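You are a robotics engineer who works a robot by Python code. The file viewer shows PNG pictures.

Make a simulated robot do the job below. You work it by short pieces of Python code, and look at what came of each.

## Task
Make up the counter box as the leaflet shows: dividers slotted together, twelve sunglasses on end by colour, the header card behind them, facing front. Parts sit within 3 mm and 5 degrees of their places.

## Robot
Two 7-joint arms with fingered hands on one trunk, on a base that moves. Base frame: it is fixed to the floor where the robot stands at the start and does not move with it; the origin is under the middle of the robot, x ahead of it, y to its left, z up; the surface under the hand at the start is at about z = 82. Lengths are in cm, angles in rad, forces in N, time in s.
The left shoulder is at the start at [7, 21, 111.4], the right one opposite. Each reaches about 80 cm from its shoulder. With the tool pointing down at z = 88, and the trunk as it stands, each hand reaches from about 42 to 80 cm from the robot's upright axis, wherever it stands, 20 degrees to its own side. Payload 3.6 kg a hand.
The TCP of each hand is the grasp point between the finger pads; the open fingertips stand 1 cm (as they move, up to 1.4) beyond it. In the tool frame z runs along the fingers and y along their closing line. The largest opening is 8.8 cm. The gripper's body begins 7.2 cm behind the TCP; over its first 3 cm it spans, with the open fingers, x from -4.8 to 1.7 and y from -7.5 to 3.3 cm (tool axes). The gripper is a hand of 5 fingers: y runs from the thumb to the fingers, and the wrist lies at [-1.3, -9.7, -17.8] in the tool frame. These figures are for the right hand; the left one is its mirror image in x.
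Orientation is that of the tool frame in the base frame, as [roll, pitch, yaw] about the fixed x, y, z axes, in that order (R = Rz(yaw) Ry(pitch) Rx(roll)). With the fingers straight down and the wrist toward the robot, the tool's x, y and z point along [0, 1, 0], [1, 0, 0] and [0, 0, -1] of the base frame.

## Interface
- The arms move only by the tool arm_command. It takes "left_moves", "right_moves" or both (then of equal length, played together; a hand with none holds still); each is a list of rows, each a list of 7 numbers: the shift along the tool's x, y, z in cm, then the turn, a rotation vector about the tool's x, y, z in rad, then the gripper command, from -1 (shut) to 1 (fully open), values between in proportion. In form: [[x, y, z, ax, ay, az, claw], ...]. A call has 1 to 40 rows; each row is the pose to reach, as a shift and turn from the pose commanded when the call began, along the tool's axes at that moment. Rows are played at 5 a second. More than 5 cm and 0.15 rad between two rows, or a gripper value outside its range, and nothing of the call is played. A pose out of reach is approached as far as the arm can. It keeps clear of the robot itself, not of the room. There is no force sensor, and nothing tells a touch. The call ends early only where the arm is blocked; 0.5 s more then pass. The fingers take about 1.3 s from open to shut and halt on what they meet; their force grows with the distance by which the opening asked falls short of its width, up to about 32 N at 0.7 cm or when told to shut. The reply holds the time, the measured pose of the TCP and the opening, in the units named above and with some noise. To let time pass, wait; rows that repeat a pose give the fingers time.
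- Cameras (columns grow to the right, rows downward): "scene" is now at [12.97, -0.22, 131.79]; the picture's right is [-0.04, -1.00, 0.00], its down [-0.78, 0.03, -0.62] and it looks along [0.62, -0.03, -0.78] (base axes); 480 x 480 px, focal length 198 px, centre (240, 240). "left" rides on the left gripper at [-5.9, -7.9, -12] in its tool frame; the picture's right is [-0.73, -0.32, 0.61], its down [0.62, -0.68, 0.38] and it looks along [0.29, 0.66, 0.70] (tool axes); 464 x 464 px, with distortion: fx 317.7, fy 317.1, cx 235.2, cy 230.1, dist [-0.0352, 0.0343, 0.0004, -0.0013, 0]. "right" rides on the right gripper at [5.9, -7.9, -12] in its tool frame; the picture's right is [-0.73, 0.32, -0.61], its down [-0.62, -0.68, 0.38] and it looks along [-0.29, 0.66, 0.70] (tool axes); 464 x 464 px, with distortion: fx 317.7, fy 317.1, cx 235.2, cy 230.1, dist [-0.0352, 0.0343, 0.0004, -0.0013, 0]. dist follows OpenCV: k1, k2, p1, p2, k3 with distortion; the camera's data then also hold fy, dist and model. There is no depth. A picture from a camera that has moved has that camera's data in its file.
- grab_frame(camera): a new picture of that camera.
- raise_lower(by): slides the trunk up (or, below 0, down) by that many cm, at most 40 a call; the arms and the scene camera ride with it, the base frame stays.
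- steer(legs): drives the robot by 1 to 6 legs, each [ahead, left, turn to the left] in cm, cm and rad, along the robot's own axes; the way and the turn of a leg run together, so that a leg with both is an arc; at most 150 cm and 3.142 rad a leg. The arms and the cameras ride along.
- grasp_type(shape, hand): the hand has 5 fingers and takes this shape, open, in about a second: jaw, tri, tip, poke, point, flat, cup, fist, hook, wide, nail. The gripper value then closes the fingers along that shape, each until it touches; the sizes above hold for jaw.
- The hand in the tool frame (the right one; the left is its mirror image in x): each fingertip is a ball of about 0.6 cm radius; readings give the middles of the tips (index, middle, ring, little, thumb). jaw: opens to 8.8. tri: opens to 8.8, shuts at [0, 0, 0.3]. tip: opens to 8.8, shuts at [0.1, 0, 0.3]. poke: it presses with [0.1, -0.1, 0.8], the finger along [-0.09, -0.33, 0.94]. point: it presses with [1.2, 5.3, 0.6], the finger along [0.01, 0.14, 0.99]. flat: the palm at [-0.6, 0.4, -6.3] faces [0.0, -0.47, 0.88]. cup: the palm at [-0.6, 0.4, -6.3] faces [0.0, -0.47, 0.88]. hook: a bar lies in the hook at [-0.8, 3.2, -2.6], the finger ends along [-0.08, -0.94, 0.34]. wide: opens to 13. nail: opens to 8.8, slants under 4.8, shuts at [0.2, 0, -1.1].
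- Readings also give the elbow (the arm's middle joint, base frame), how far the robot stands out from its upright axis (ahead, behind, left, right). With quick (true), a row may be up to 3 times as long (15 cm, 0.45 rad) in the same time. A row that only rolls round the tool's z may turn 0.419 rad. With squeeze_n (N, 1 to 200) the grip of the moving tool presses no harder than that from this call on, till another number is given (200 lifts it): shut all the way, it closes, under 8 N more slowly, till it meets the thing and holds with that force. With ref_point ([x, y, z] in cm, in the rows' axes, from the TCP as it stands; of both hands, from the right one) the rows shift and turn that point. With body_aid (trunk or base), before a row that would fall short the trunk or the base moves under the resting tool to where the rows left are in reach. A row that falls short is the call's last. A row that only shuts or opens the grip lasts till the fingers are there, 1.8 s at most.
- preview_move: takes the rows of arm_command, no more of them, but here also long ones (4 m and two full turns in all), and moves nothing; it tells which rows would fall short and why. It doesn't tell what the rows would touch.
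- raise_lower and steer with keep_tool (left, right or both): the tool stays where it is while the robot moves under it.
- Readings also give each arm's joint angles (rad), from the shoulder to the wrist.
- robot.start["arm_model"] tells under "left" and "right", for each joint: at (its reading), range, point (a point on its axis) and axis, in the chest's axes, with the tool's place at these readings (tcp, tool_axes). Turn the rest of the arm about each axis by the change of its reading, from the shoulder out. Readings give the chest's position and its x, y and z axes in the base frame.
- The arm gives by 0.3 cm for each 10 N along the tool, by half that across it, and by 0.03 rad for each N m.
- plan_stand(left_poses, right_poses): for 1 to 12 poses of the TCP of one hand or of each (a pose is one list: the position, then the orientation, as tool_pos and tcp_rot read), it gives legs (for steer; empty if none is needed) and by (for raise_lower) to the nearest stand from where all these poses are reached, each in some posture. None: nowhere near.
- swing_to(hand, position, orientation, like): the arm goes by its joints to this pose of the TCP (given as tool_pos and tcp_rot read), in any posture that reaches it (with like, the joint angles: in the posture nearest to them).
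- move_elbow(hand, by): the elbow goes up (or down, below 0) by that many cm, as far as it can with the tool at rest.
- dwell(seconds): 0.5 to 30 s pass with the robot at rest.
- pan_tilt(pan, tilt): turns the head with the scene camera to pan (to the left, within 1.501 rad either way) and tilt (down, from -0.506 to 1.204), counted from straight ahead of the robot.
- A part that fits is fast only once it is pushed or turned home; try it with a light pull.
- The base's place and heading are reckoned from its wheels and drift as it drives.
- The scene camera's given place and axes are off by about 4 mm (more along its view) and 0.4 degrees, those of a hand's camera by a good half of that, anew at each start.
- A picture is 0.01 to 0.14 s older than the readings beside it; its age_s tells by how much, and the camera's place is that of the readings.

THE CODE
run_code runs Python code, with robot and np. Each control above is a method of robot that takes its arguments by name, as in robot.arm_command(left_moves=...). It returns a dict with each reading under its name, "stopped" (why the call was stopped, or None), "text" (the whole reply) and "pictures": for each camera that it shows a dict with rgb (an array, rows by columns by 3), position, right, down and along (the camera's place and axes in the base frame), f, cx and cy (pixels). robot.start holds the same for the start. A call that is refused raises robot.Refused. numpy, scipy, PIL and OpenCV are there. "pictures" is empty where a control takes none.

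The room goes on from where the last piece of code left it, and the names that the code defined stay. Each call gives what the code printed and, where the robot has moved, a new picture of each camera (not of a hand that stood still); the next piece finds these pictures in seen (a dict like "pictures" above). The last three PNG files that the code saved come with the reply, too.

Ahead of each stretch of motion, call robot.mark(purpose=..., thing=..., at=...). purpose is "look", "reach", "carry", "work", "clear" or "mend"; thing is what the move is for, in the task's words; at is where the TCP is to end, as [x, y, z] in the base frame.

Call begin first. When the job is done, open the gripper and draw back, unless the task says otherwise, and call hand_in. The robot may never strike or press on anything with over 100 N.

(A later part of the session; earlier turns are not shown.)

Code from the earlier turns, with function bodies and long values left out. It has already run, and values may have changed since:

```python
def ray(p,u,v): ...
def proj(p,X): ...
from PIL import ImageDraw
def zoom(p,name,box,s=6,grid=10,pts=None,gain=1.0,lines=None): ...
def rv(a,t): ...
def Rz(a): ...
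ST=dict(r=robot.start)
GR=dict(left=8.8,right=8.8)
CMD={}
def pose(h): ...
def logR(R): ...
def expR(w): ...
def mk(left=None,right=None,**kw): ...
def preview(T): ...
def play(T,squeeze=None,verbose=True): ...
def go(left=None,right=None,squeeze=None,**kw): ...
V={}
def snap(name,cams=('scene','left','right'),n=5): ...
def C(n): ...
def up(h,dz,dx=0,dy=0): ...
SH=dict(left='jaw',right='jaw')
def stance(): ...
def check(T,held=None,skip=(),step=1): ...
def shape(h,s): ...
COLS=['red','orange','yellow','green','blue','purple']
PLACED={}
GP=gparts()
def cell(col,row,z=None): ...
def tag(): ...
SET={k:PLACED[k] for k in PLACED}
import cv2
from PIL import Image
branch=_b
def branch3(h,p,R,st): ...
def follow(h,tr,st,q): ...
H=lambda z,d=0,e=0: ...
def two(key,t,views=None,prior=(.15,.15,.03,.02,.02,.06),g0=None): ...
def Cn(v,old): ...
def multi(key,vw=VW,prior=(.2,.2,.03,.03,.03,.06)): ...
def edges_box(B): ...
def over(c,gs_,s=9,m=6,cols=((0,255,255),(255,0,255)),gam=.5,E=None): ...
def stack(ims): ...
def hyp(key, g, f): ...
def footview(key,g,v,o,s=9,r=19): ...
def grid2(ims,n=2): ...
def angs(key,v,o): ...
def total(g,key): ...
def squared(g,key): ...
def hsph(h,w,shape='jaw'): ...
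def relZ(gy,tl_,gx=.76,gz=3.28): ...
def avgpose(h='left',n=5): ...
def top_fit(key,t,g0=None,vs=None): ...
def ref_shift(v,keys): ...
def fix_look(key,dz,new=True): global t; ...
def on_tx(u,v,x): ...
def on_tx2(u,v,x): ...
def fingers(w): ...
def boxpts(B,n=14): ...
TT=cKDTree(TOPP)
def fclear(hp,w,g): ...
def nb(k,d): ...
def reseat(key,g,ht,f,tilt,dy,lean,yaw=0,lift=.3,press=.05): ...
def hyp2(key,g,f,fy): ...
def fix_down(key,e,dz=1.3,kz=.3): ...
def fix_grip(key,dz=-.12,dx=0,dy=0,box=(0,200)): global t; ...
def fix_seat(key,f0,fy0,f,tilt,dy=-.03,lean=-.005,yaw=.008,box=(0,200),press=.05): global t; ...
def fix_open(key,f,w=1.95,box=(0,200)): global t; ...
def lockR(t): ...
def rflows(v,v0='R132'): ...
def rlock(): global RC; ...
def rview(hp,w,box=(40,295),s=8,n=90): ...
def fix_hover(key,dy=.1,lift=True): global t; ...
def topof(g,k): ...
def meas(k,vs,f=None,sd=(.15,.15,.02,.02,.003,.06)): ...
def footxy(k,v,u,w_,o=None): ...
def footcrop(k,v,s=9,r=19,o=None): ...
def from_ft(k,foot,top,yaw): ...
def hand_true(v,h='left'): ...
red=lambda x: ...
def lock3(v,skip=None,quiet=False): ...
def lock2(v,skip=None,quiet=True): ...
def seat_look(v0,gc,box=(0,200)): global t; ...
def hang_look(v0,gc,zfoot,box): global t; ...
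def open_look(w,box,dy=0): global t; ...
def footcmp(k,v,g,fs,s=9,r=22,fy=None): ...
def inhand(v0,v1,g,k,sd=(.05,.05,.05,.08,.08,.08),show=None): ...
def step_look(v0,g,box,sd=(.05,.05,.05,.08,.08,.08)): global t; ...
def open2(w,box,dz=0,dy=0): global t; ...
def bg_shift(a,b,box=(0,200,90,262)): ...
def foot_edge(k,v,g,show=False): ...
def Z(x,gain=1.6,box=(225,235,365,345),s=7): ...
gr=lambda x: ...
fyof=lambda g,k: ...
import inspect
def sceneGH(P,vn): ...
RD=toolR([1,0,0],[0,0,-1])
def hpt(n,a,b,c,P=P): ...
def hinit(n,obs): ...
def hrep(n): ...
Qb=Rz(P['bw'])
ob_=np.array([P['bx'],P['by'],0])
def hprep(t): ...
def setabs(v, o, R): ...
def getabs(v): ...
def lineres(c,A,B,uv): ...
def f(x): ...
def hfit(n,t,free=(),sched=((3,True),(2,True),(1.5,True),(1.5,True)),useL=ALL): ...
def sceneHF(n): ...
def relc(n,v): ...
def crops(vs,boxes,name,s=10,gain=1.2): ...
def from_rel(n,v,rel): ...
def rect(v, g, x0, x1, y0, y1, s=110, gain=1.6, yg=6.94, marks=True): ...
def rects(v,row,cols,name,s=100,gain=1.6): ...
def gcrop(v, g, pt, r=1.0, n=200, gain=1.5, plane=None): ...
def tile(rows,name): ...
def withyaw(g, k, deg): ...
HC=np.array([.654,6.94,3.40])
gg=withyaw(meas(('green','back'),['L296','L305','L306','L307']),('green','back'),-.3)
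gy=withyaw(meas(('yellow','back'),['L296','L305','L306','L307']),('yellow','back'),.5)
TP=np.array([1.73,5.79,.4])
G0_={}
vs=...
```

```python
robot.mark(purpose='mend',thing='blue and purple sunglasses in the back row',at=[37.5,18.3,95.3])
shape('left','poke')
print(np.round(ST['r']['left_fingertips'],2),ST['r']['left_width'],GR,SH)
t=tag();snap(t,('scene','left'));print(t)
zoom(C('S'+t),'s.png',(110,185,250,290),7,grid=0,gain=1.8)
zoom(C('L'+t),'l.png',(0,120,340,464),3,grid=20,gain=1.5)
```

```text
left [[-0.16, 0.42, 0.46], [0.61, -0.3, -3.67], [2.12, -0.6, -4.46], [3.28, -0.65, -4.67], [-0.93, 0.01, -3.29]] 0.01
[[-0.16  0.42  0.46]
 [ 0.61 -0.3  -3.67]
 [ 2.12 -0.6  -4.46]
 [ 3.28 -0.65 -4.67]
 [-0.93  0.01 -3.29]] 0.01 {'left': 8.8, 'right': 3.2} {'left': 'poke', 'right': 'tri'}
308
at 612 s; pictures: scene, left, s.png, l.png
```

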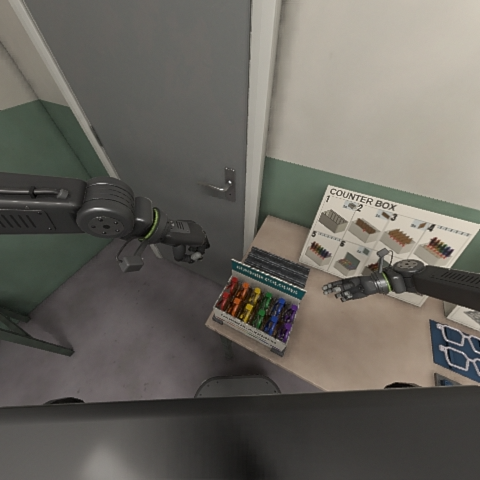

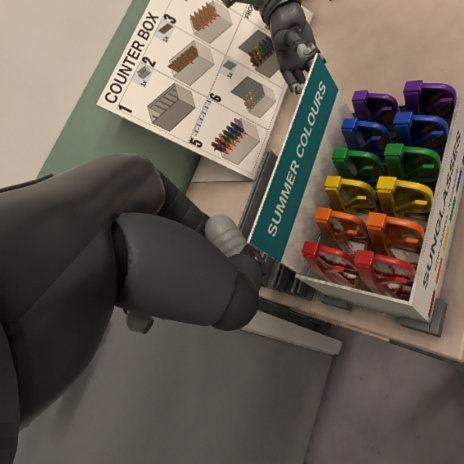

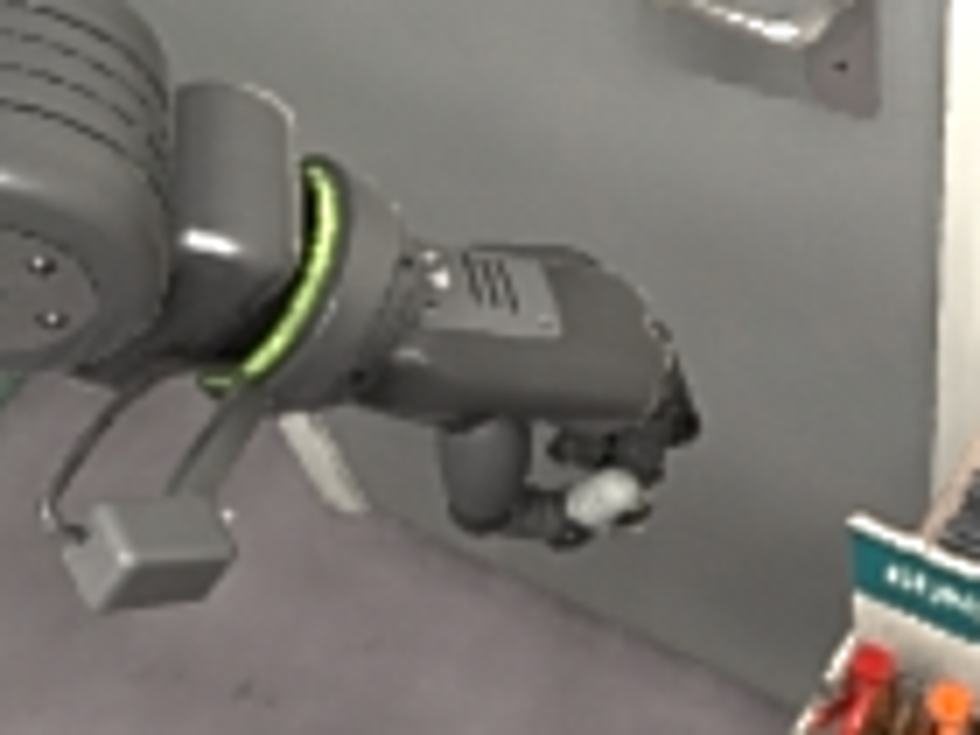

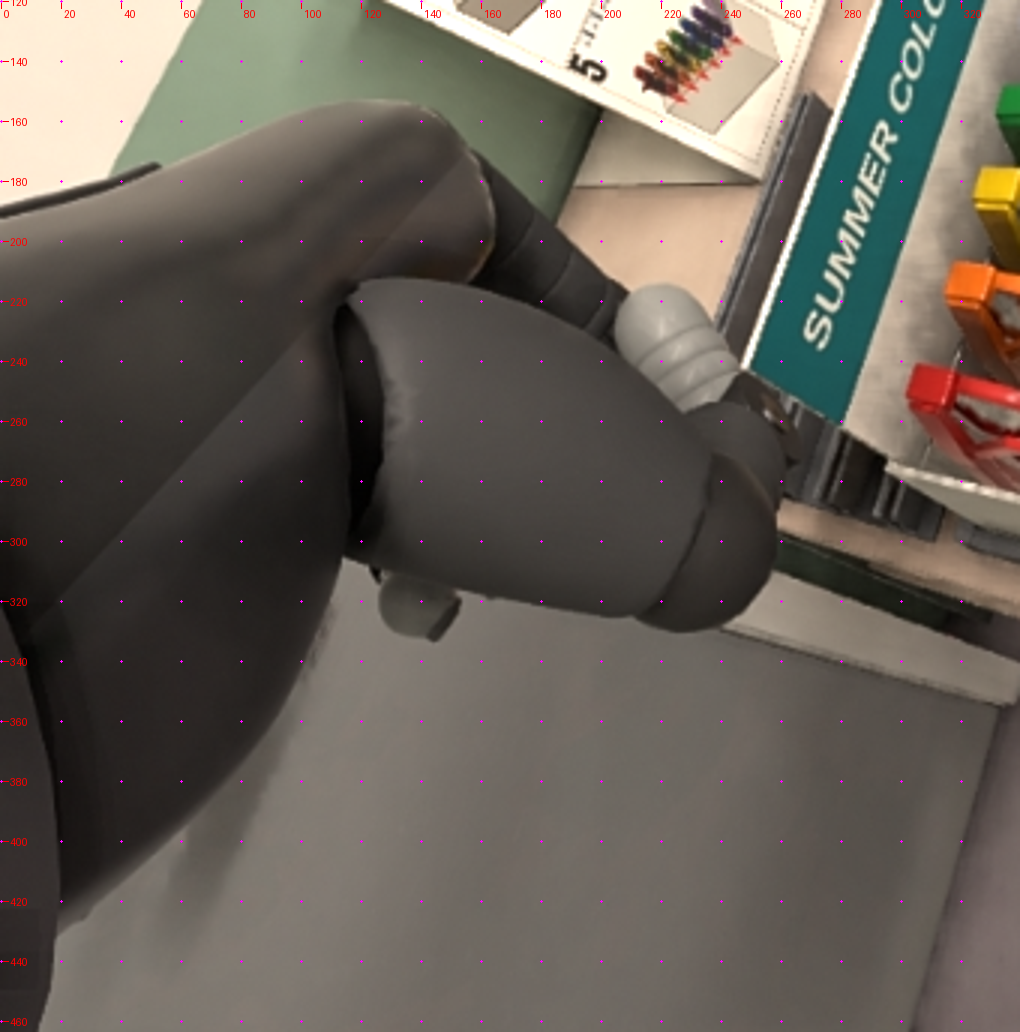

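```python
shape('left','point')
t=tag();snap(t,('scene','left'));print(t)
c=C('L'+t);ht=hand_true('L'+t)
FT=np.array(ST['r']['left_fingertips'])
zoom(C('S'+t),'s.png',(130,195,250,290),8,grid=0,gain=1.8,pts=FT@pose('left')[1].T+pose('left')[0])
zoom(c,'l.png',(130,150,300,340),5.5,grid=10,gain=1.5,pts=FT@ht[1].T+ht[0])
print(robot.start['arm_model']['left'])
```

```text
left [[-1.16, 5.38, 0.03], [0.84, -0.64, -4.43], [2.06, -0.9, -5.05], [3.21, -0.86, -5.22], [-1.61, 2.79, -2.21]] 0.01
309
{'at': [-0.10332, 2.15304, 0.53634, 1.85214, 1.91148, -1.18647, 0.57299], 'range': [[-1.15192, 2.96706], [-0.40143, 2.56563], [-2.56563, 2.56563], [0.03491, 2.51327], [-2.86234, 2.86234], [-1.41372, 1.41372], [-3.00197, 3.00197]], 'point': [[6.73, 14.16, 0.04], [6.73, 20.96, 0.04], [7.24, 28.64, 5.09], [11.04, 45.75, 17.83], [19.82, 43.18, 21.24], [36.6, 33.24, 24.66], [39.93, 33.24, 20.28]], 'axis': [[0.0, -1.0, -0.0007], [0.9949, 0.0001, -0.1008], [-0.0554, -0.8348, -0.5477], [0.4361, 0.4732, -0.7654], [-0.8475, 0.502, -0.1725], [-0.4309, -0.8404, -0.3286], [-0.6051, -0.0011, 0.7962]], 'slides': [False, False, False, False, False, False, False], 'tcp': [46.36, 32.0, 6.92], 'tool_axes': [[-0.0009, 1.0, 0.0007], [1.0, 0.0009, 0.0041], [0.0041, 0.0007, -1.0]]}
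at 614 s; pictures: scene, s.png, l.png
```

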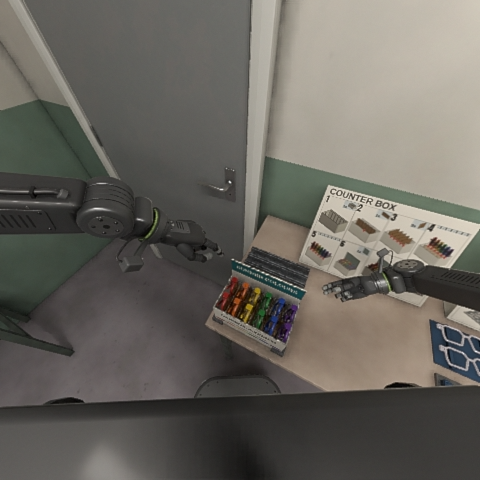

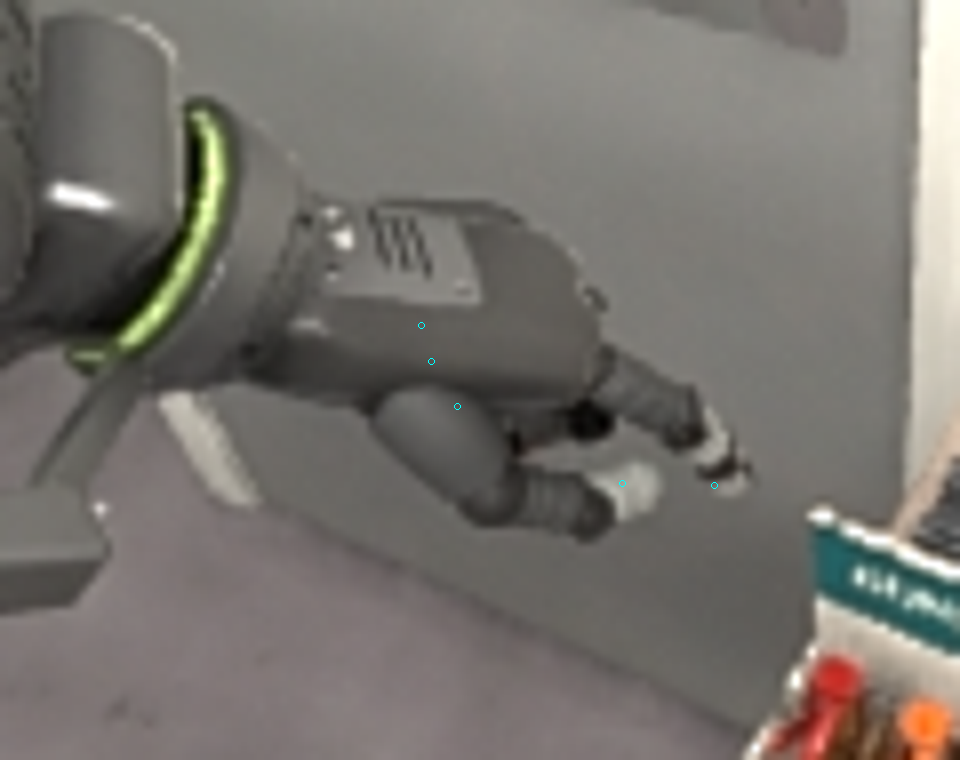

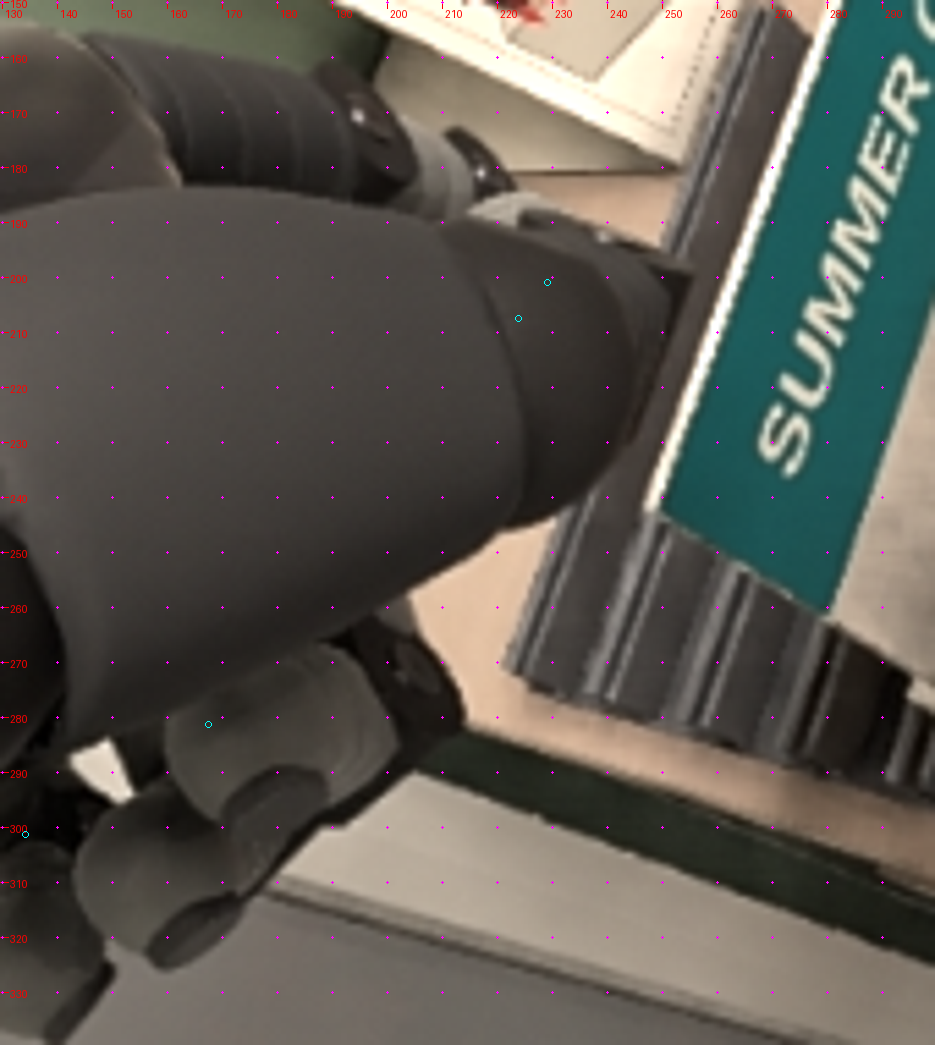

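```python
SET0=dict(SET)
YAW={('blue','back'):-5.5,('purple','back'):-4.3,('green','back'):-.3,('yellow','back'):.8,('orange','back'):0,('red','back'):0,('red','front'):1,('orange','front'):0,('yellow','front'):-2.3,('green','front'):-1.9,('blue','front'):-2.9,('purple','front'):-3.4}
for k_ in SET: SET[k_]=withyaw(G0_[k_],k_,YAW[k_]);PLACED[k_]=SET[k_]
IT=np.array([-.3,4.9,.2])
def Rn(yaw,th,roll=0): return Qb@rv([1,0,0],np.radians(roll))@Rz(np.radians(yaw))@RD@rv([1,0,0],np.radians(th))
print(Rn(0,20).T@[0,0,-1])
st=stance()
for k_ in (('blue','back'),('purple','back')):
    g_=SET[k_];tipw=g_[0]+g_[1]@[1.91+.6,5.65,.5];print(k_,tipw.round(2),(Qb.T@(tipw-ob_)).round(2))
    for yaw in (-15,-30,-45,-60):
        o=[]
        for th in (0,10,20,30):
            R=Rn(yaw,th);o.append([round(branch('left',tipw+[0,0,dz]-R@IT,R,st)[0],2) for dz in (0,4)])
        print(yaw,o)
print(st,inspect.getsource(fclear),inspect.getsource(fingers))
```

```text
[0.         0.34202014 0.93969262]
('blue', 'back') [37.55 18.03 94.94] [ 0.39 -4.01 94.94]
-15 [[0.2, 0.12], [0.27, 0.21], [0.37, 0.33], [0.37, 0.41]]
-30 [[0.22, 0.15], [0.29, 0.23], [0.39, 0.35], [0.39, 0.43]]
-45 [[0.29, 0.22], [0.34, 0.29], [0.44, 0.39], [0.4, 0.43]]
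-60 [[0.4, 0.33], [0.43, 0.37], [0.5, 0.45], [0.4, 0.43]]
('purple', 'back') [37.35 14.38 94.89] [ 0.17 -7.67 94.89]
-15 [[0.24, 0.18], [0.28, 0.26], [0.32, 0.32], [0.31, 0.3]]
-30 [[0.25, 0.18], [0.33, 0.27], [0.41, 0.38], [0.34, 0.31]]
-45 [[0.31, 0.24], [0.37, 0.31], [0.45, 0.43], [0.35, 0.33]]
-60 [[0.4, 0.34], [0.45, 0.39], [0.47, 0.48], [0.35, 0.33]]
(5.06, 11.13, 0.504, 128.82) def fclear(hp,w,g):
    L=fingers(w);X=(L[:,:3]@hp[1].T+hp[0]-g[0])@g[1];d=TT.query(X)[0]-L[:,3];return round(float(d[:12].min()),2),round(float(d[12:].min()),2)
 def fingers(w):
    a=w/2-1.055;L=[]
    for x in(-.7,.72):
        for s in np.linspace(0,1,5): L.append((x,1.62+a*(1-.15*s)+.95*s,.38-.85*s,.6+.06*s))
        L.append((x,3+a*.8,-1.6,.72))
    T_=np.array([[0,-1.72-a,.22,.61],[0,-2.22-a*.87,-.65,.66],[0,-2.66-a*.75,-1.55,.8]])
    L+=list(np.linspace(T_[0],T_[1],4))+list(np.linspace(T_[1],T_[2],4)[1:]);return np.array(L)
at 614 s; pictures: none, as the robot has not moved
```

```python
shape('left','tip')
t=tag();snap(t,('scene','left'));print(t)
c=C('L'+t);ht=hand_true('L'+t)
FT=np.mean([robot.grab_frame(camera='scene').get('left_fingertips',ST['r']['left_fingertips']) for i in range(6)],0);print(FT.round(2))
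zoom(C('S'+t),'s.png',(130,195,250,290),8,grid=0,gain=1.8,pts=FT@pose('left')[1].T+pose('left')[0])
zoom(c,'l.png',(140,150,290,320),6,grid=10,gain=1.5,pts=FT@ht[1].T+ht[0])
```

```text
left [[-0.12, 4.87, 0.15], [0.69, -0.28, -4.06], [2.16, -0.56, -4.7], [3.02, -0.67, -5.22], [-0.04, -4.82, 0.2]] 8.49
310
[[-0.12  4.87  0.15]
 [ 0.69 -0.28 -4.06]
 [ 2.16 -0.56 -4.7 ]
 [ 3.02 -0.67 -5.22]
 [-0.04 -4.82  0.2 ]]
at 615 s; pictures: scene, left, s.png, l.png
```

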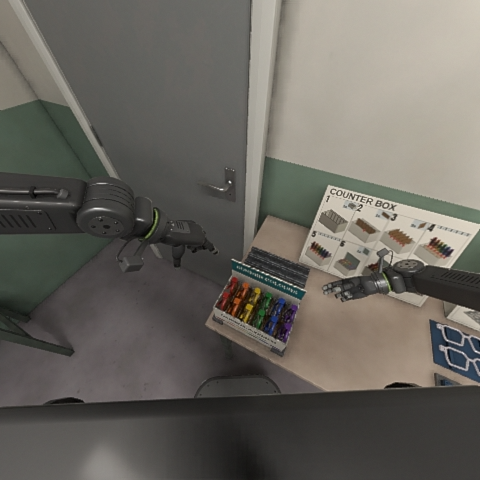

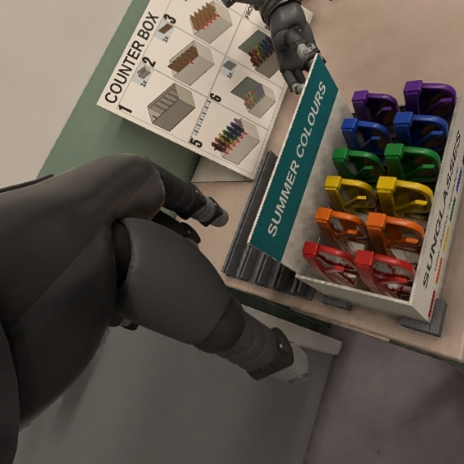

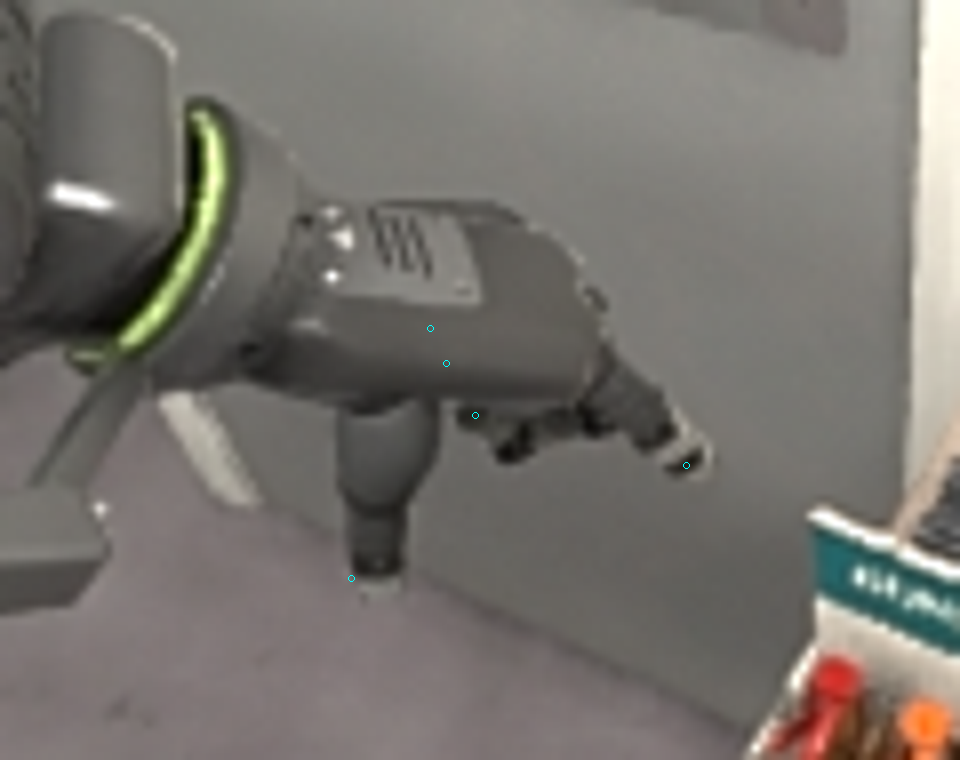

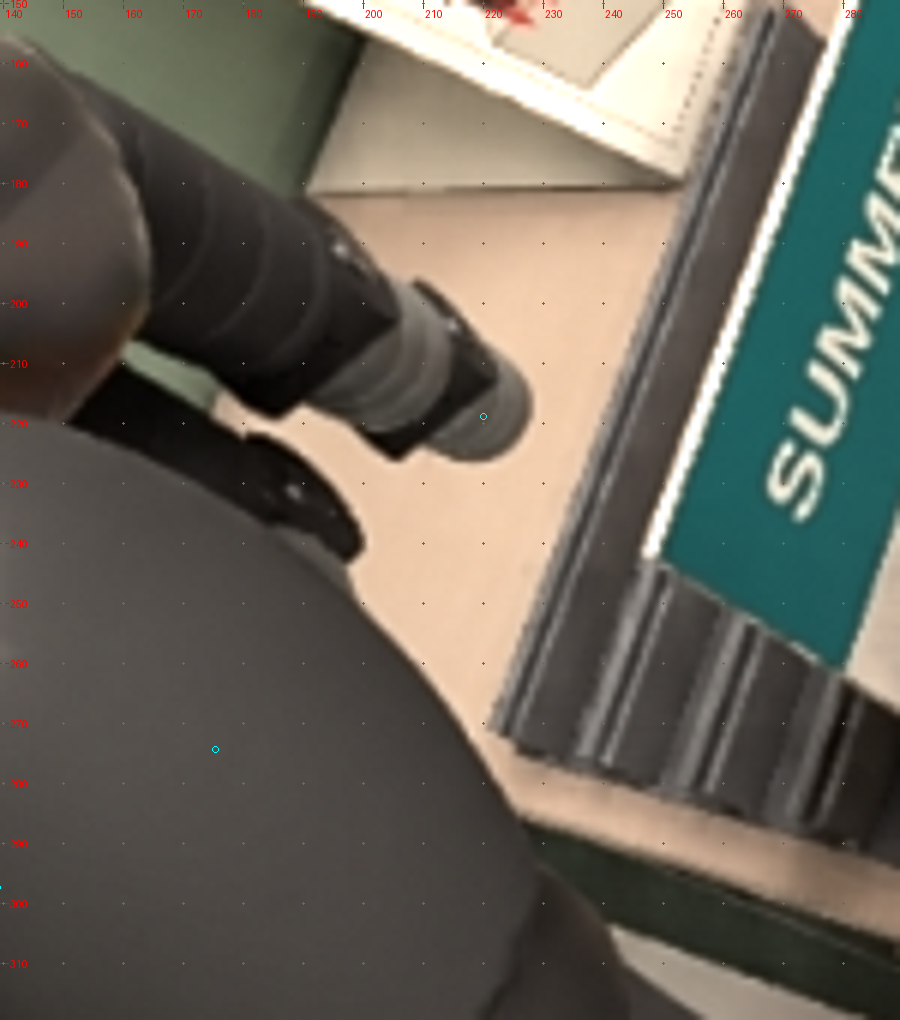

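```python
c=C('L310');ht=hand_true('L310')
pw=ht[0]+ht[1]@FT[0];d=np.linalg.norm(pw-c['position']);rr=ray(c,218.0,216.4);rr=rr[1] if isinstance(rr,tuple) else rr;rr=rr/np.linalg.norm(rr)
IT=ht[1].T@(c['position']+d*rr-ht[0]);print(IT.round(2),d)
def tipsph_():
    L=[(*IT,.6),(*(IT+[-.05,-.05,-.9]),.72),(*(IT+[-.15,-.1,-1.7]),.72),(*(IT+[-.3,-.3,-2.8]),.9),(-.7,3.6,-5,.95),(-.9,2.3,-7,1.1)]
    for x,dz in((.75,0),(2.2,-.3),(3.4,-1.2)): L+=[(x,2.5,-2.2+dz,.9),(x,1.1,-2.2+dz,.8),(x,-.1,-2.5+dz,.8),(x,-.4,-4.1+dz,.62),(x,2.4,-4.8,.95),(x,2.3,-7,1.1)]
    B=hsph('left',8.8,'tri');L=np.r_[np.array(L,float),B[20:]]
    return L
TS=tipsph_()
zoom(c,'l.png',(100,140,320,400),4,grid=0,gain=1.5)
im=Image.open('l.png');dr=ImageDraw.Draw(im)
for x in TS[:30]:
    X=ht[0]+ht[1]@x[:3];u,v_=(proj(c,X)-(100,140)+.5)*4;r=x[3]/np.linalg.norm(X-c['position'])*317*4;dr.ellipse([u-r,v_-r,u+r,v_+r],outline=(0,255,255))
im.save('l.png')
def hclear(p,R):
    X=TS[:,:3]@R.T+p;out={}
    for k_,g_ in SET.items():
        d=TT.query((X-g_[0])@g_[1])[0]-TS[:,3];i=d.argmin()
        if d[i]<1.2: out[k_[0][0]+k_[1][0]]=(round(float(d[i]),2),int(i))
    Xb=(X-ob_)@Qb;dx=np.maximum(5.2-Xb[:,0],0);dz=np.maximum(Xb[:,2]-102.45,0);d=np.hypot(dx,dz)-TS[:,3];out['hdr']=(round(float(d.min()),2),int(d.argmin()))
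    return out
def ball_at(k_,gap,dz=0,g_=None):
    g_=g_ or SET[k_];return g_[0]+g_[1]@[1.91+.6+gap,5.68,.5]+[0,0,dz]
RN=Rn(-30,20)
for k_ in (('blue','back'),('purple','back')):
    for gap,dz in((.18,2.3),(.18,1),(.18,0),(-.22,0)): print(k_,gap,dz,hclear(ball_at(k_,gap,dz)-RN@IT,RN))
```

```text
[-0.13  5.    0.01] 18.524272061404485
('blue', 'back') 0.18 2.3 {'hdr': (2.78, 22)}
('blue', 'back') 0.18 1 {'gb': (0.62, 0), 'bb': (0.59, 0), 'hdr': (2.22, 23)}
('blue', 'back') 0.18 0 {'gb': (0.37, 0), 'bb': (0.32, 0), 'gf': (1.01, 6), 'hdr': (2.05, 23)}
('blue', 'back') -0.22 0 {'gb': (0.76, 0), 'bb': (-0.07, 0), 'gf': (1.0, 6), 'hdr': (2.09, 23)}
('purple', 'back') 0.18 2.3 {'hdr': (2.98, 23)}
('purple', 'back') 0.18 1 {'bb': (0.68, 0), 'pb': (0.6, 0), 'hdr': (2.42, 23)}
('purple', 'back') 0.18 0 {'bb': (0.44, 0), 'pb': (0.32, 0), 'bf': (0.87, 6), 'hdr': (2.28, 23)}
('purple', 'back') -0.22 0 {'bb': (0.84, 0), 'pb': (-0.07, 0), 'bf': (0.85, 6), 'hdr': (2.31, 23)}
at 615 s; pictures: l.png
```

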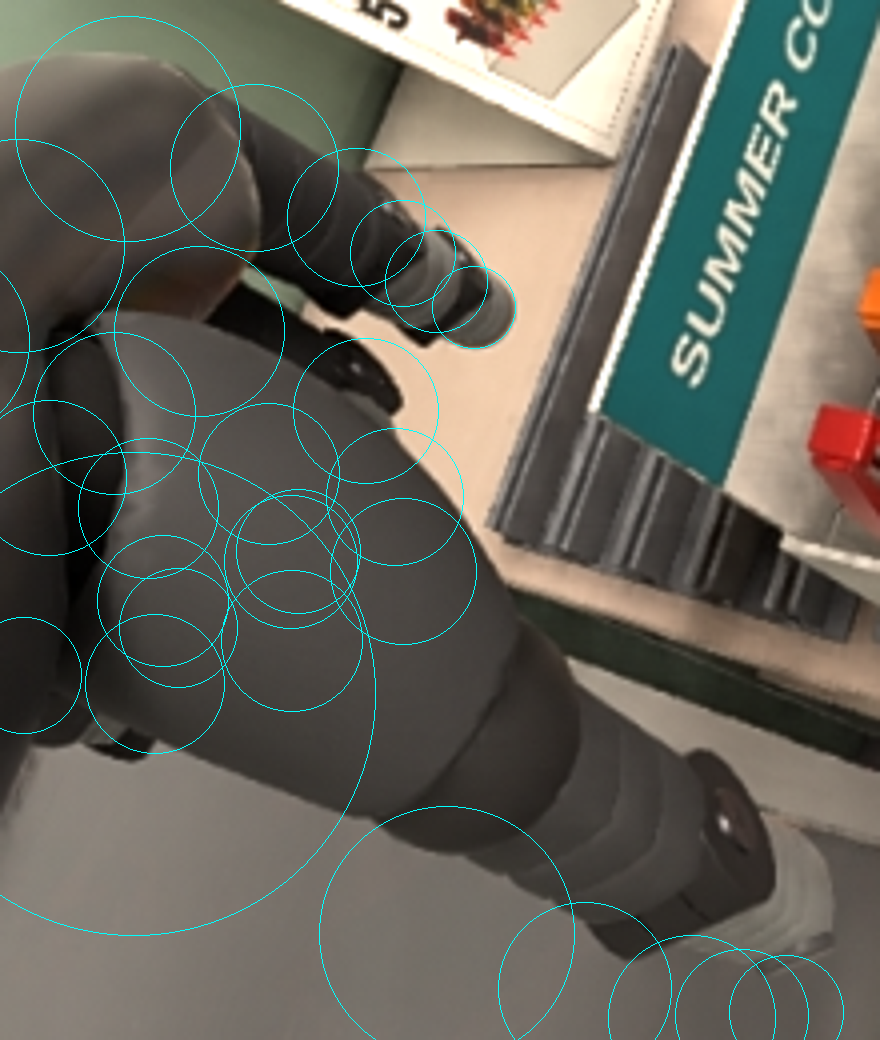

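```python
kb=('blue','back')
OFFS=np.array([.08,-.12,0])
ph=ball_at(kb,.25,1.5)-RN@IT-OFFS
T=mk(left=[dict(p=ph+[-1,4,6.5],R=Rn(-32,17),v=14),dict(p=ph+[0,0,2.5],R=RN,v=10),dict(p=ph,v=5)],win=.5)
for i,(p,R,w) in enumerate(T['left']): print(i,p.round(1),hclear(p,R))
check(T,skip=('boxfill','gl','header'));r_=preview(T)
assert 'every row is in reach' in r_['text']
play(T)
t=tag();snap(t,('left',));print(t)
lock2('L'+t)
ht=hand_true('L'+t);print('hand err',(ht[0]-CMD['left'][0]).round(2),'ball err',(Qb.T@(ht[0]+ht[1]@IT-ball_at(kb,.25,1.5))).round(2))
zoom(C('L'+t),'l.png',(150,100,350,320),5,grid=0,gain=1.5,pts=[SET[k_][0]+SET[k_][1]@x for k_ in SET for x in (TP,HC)]+[ht[0]+ht[1]@IT])
```

```text
0 [ 33.9  36.4 110.7] {'hdr': (8.77, 0)}
1 [ 33.8  35.  110. ] {'hdr': (8.07, 0)}
2 [ 33.5  32.8 108.8] {'hdr': (7.06, 0)}
3 [ 33.2  30.4 107.6] {'hdr': (6.14, 0)}
4 [ 32.9  27.9 106.3] {'hdr': (5.53, 0)}
5 [ 32.7  25.7 105. ] {'hdr': (5.16, 1)}
6 [ 32.8  23.9 103.7] {'hdr': (4.7, 1)}
7 [ 33.1  22.5 102.3] {'hdr': (4.1, 3)}
8 [ 33.3  21.5 101.1] {'hdr': (3.5, 18)}
9 [33.5 20.9 99.9] {'hdr': (3.04, 22)}
10 [33.5 20.8 99. ] {'hdr': (2.85, 22)}
11 [33.5 20.8 98.4] {'gb': (0.99, 0), 'hdr': (2.58, 23)}
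12 [33.5 20.8 98.2] {'gb': (0.81, 0), 'bb': (1.06, 0), 'hdr': (2.47, 23)}
13 rows {'left env': (2.82, 'box:0', 12), 'left margin': (0.13, '', 2), 'hands': (16.26, '', 12)}
13 rows: every row is in reach
left fingertips at the last pose, as now bent (base frame): [[37.4, 18.4, 96.3], [34.8, 20.8, 102.0], [35.5, 22.0, 102.8], [36.0, 22.8, 103.3], [29.5, 22.9, 99.6]]
left at [33.42 20.7  98.2 ] err [-0.06 -0.14  0.01] [ 0.003 -0.001 -0.002] w 8.25 q [1.72, 0.13, -2.05, 2.17, 1.12, -0.97, 1.17]
311
L311 [ 0.   -0.09  0.01] [-0.001 -0.001 -0.001] refs ['gf', 'bf', 'pf', 'pb', 'rf'] [[0.01, 0.01], [0.01, -0.0], [-0.02, -0.02], [0.02, 0.02], [0.04, -0.03]] 46
hand err [-0.07 -0.09  0.04] ball err [-0.15  0.05  0.03]
at 618 s; pictures: scene, left, l.png
```

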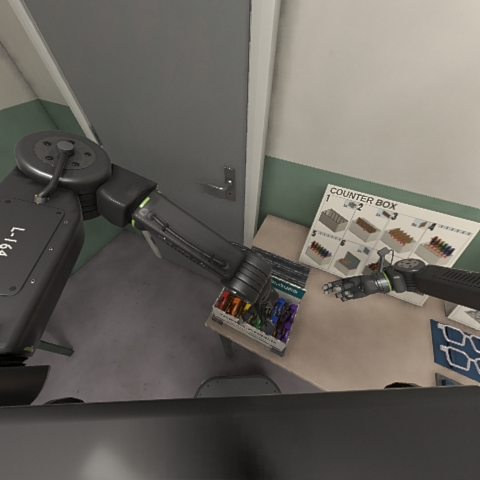

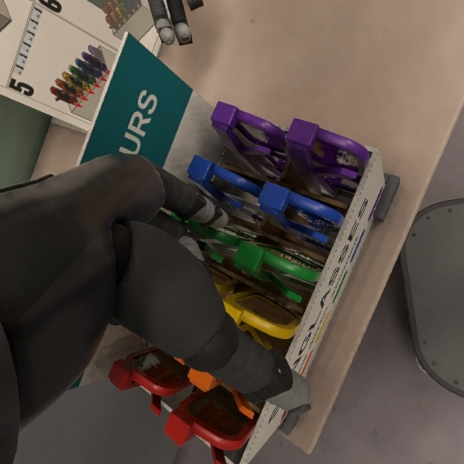

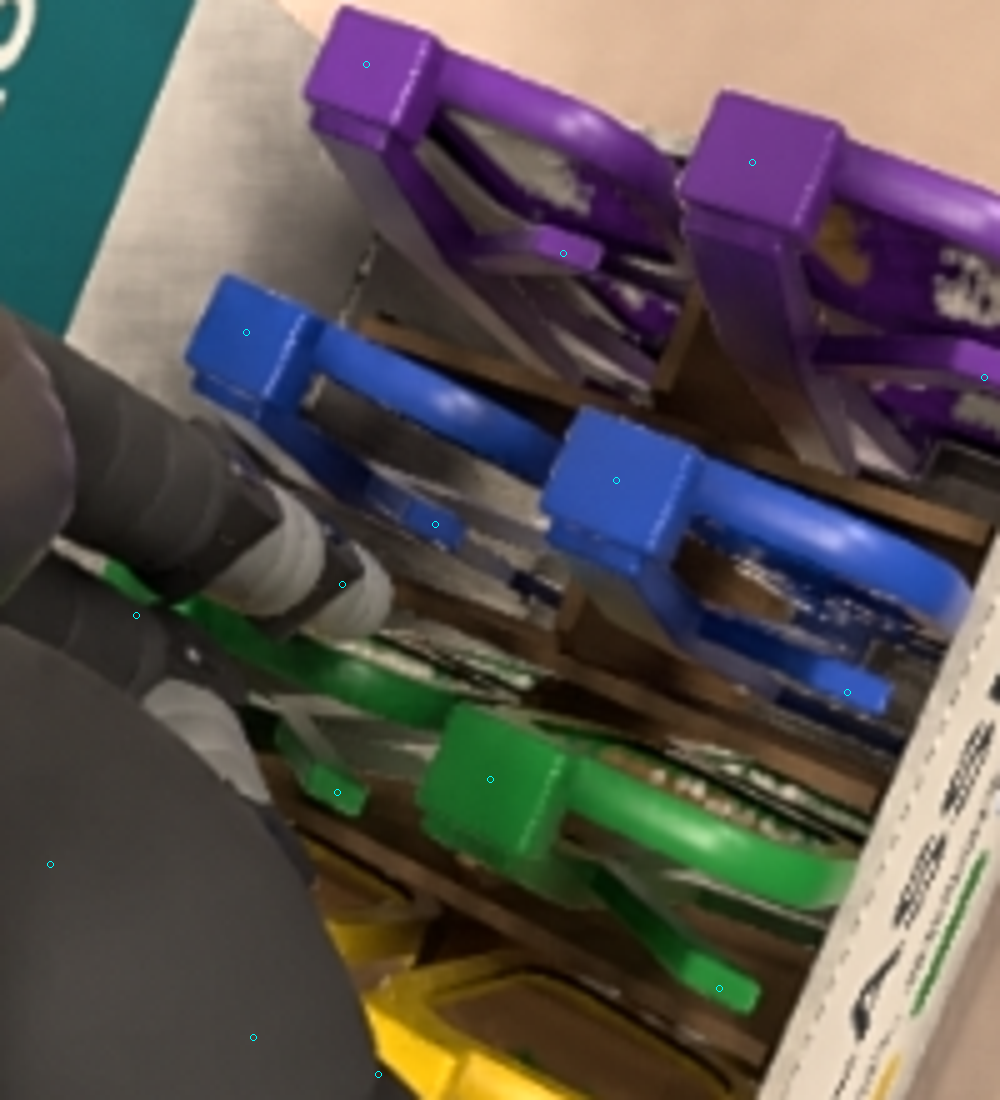

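```python
print(np.round(ST['r']['left_fingertips'],2))
def yawtiles(v,keys,name,r=1.0):
    tile([[gcrop(v,withyaw(SET[k_],k_,0),pt,r=r,gain={'purple':1.9,'blue':1.8}.get(k_[0],1.4)) for k_ in keys] for pt in (HC,TP)],name)
K6=[(c_,r) for r in('back','front') for c_ in('green','blue','purple')]
yawtiles('L311',K6,'a.png')
c=C('L311');zoom(c,'l.png',(140,170,280,300),7,grid=0,gain=1.8)
im=Image.open('l.png');dr=ImageDraw.Draw(im)
for x in TS[:10]:
    X=ht[0]+ht[1]@x[:3];u,v_=(proj(c,X)-(140,170)+.5)*7;r=x[3]/np.linalg.norm(X-c['position'])*317*7;dr.ellipse([u-r,v_-r,u+r,v_+r],outline=(0,255,255))
im.save('l.png')
```

```text
[[-0.12  4.87  0.15]
 [ 0.69 -0.28 -4.06]
 [ 2.16 -0.56 -4.7 ]
 [ 3.02 -0.67 -5.22]
 [-0.03 -5.01  0.14]]
at 618 s; pictures: a.png, l.png
```

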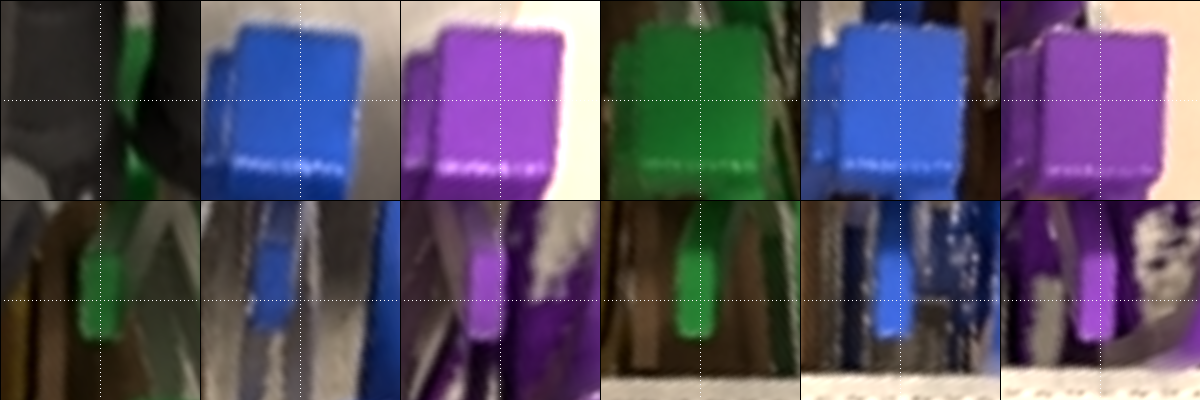

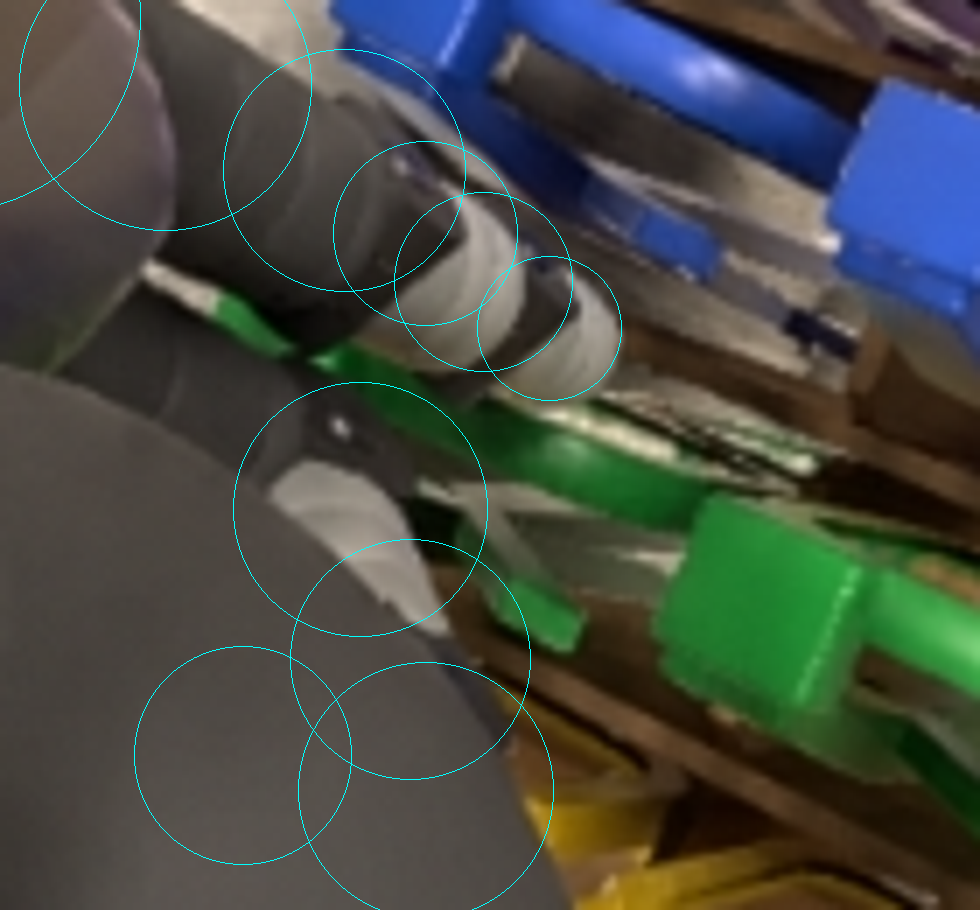

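```python
def ballrep(v,k_):
    ht=hand_true(v);b=ht[0]+ht[1]@IT;g_=SET[k_];l=(b-g_[0])@g_[1];print('ball in pair frame',l.round(2),'gap',round(l[0]-2.51,2),hclear(*ht));return b
def look(k_,keys):
    t=tag();snap(t,('left',));print(t);lock2('L'+t,skip=k_);b=ballrep('L'+t,k_)
    zoom(C('L'+t),'l.png',(165,140,285,270),8,grid=0,gain=1.7,pts=[SET[q][0]+SET[q][1]@x for q in SET for x in (TP,HC)]+[b])
    yawtiles('L'+t,keys,'a.png');return t
go(left=[dict(p=up('left',-1.53,.1,-.06),v=3)],win=.3)
t=look(kb,K6)
```

```text
left at [33.57 20.72 96.67] err [-0.01 -0.06  0.01] [ 0.003 -0.001 -0.002] w 8.25 q [1.62, 0.14, -2.05, 2.13, 1.05, -1.0, 1.15]
312
L312 [-0.   -0.02  0.06] [-0.002 -0.001 -0.002] refs ['gf', 'bf', 'pf', 'of', 'pb'] [[-0.0, 0.01], [-0.01, 0.0], [-0.03, -0.01], [0.07, -0.02], [0.0, 0.02]] 44
ball in pair frame [2.77 5.64 0.49] gap 0.26 {'gb': (0.29, 0), 'bb': (0.37, 1), 'gf': (0.99, 6), 'hdr': (2.06, 23)}
at 619 s; pictures: scene, left, l.png, a.png
```

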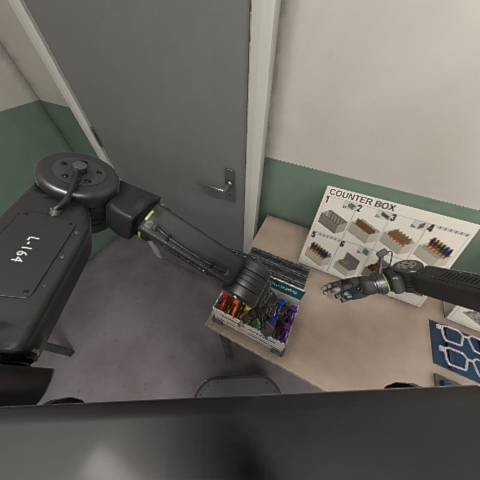

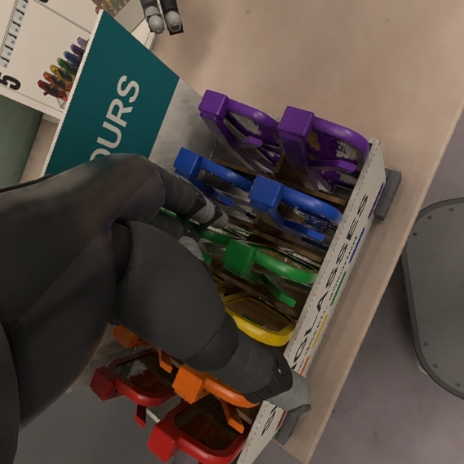

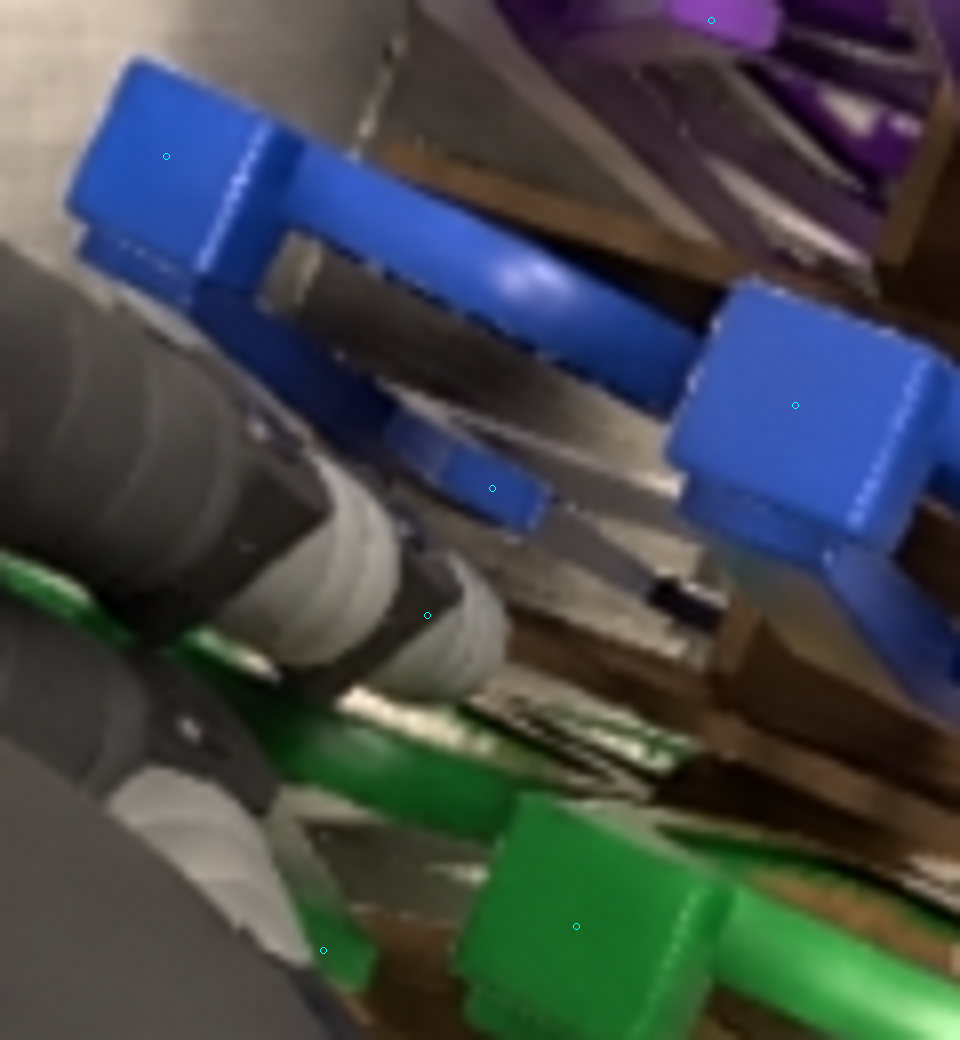

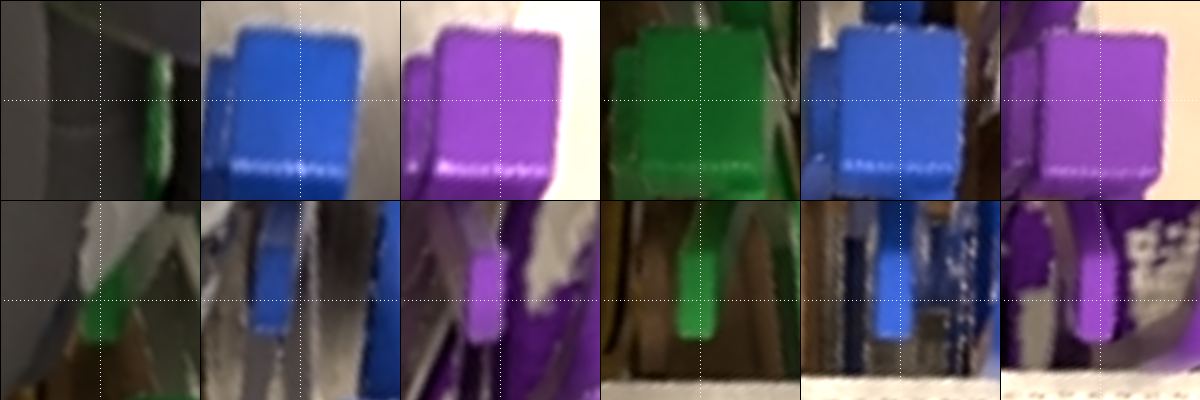

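```python
go(left=[dict(p=up('left',0,0,-.50),T=.8)],win=.2)
t=look(kb,K6)
```

```text
left at [33.75 20.19 96.71] err [ 0.17 -0.09  0.05] [ 0.003 -0.001 -0.002] w 8.25 q [1.62, 0.13, -2.04, 2.12, 1.05, -1.01, 1.15]
313
L313 [-0.06  0.08  0.05] [-0.001 -0.001 -0.   ] refs ['bf', 'gf', 'pf', 'of', 'pb', 'ob'] [[-0.0, 0.0], [-0.01, 0.03], [-0.03, -0.02], [0.01, -0.06], [0.0, 0.01], [0.05, -0.01]] 40
ball in pair frame [2.29 5.7  0.6 ] gap -0.22 {'gb': (0.79, 0), 'bb': (-0.09, 0), 'gf': (1.08, 6), 'hdr': (1.99, 23)}
at 620 s; pictures: scene, left, l.png, a.png
```

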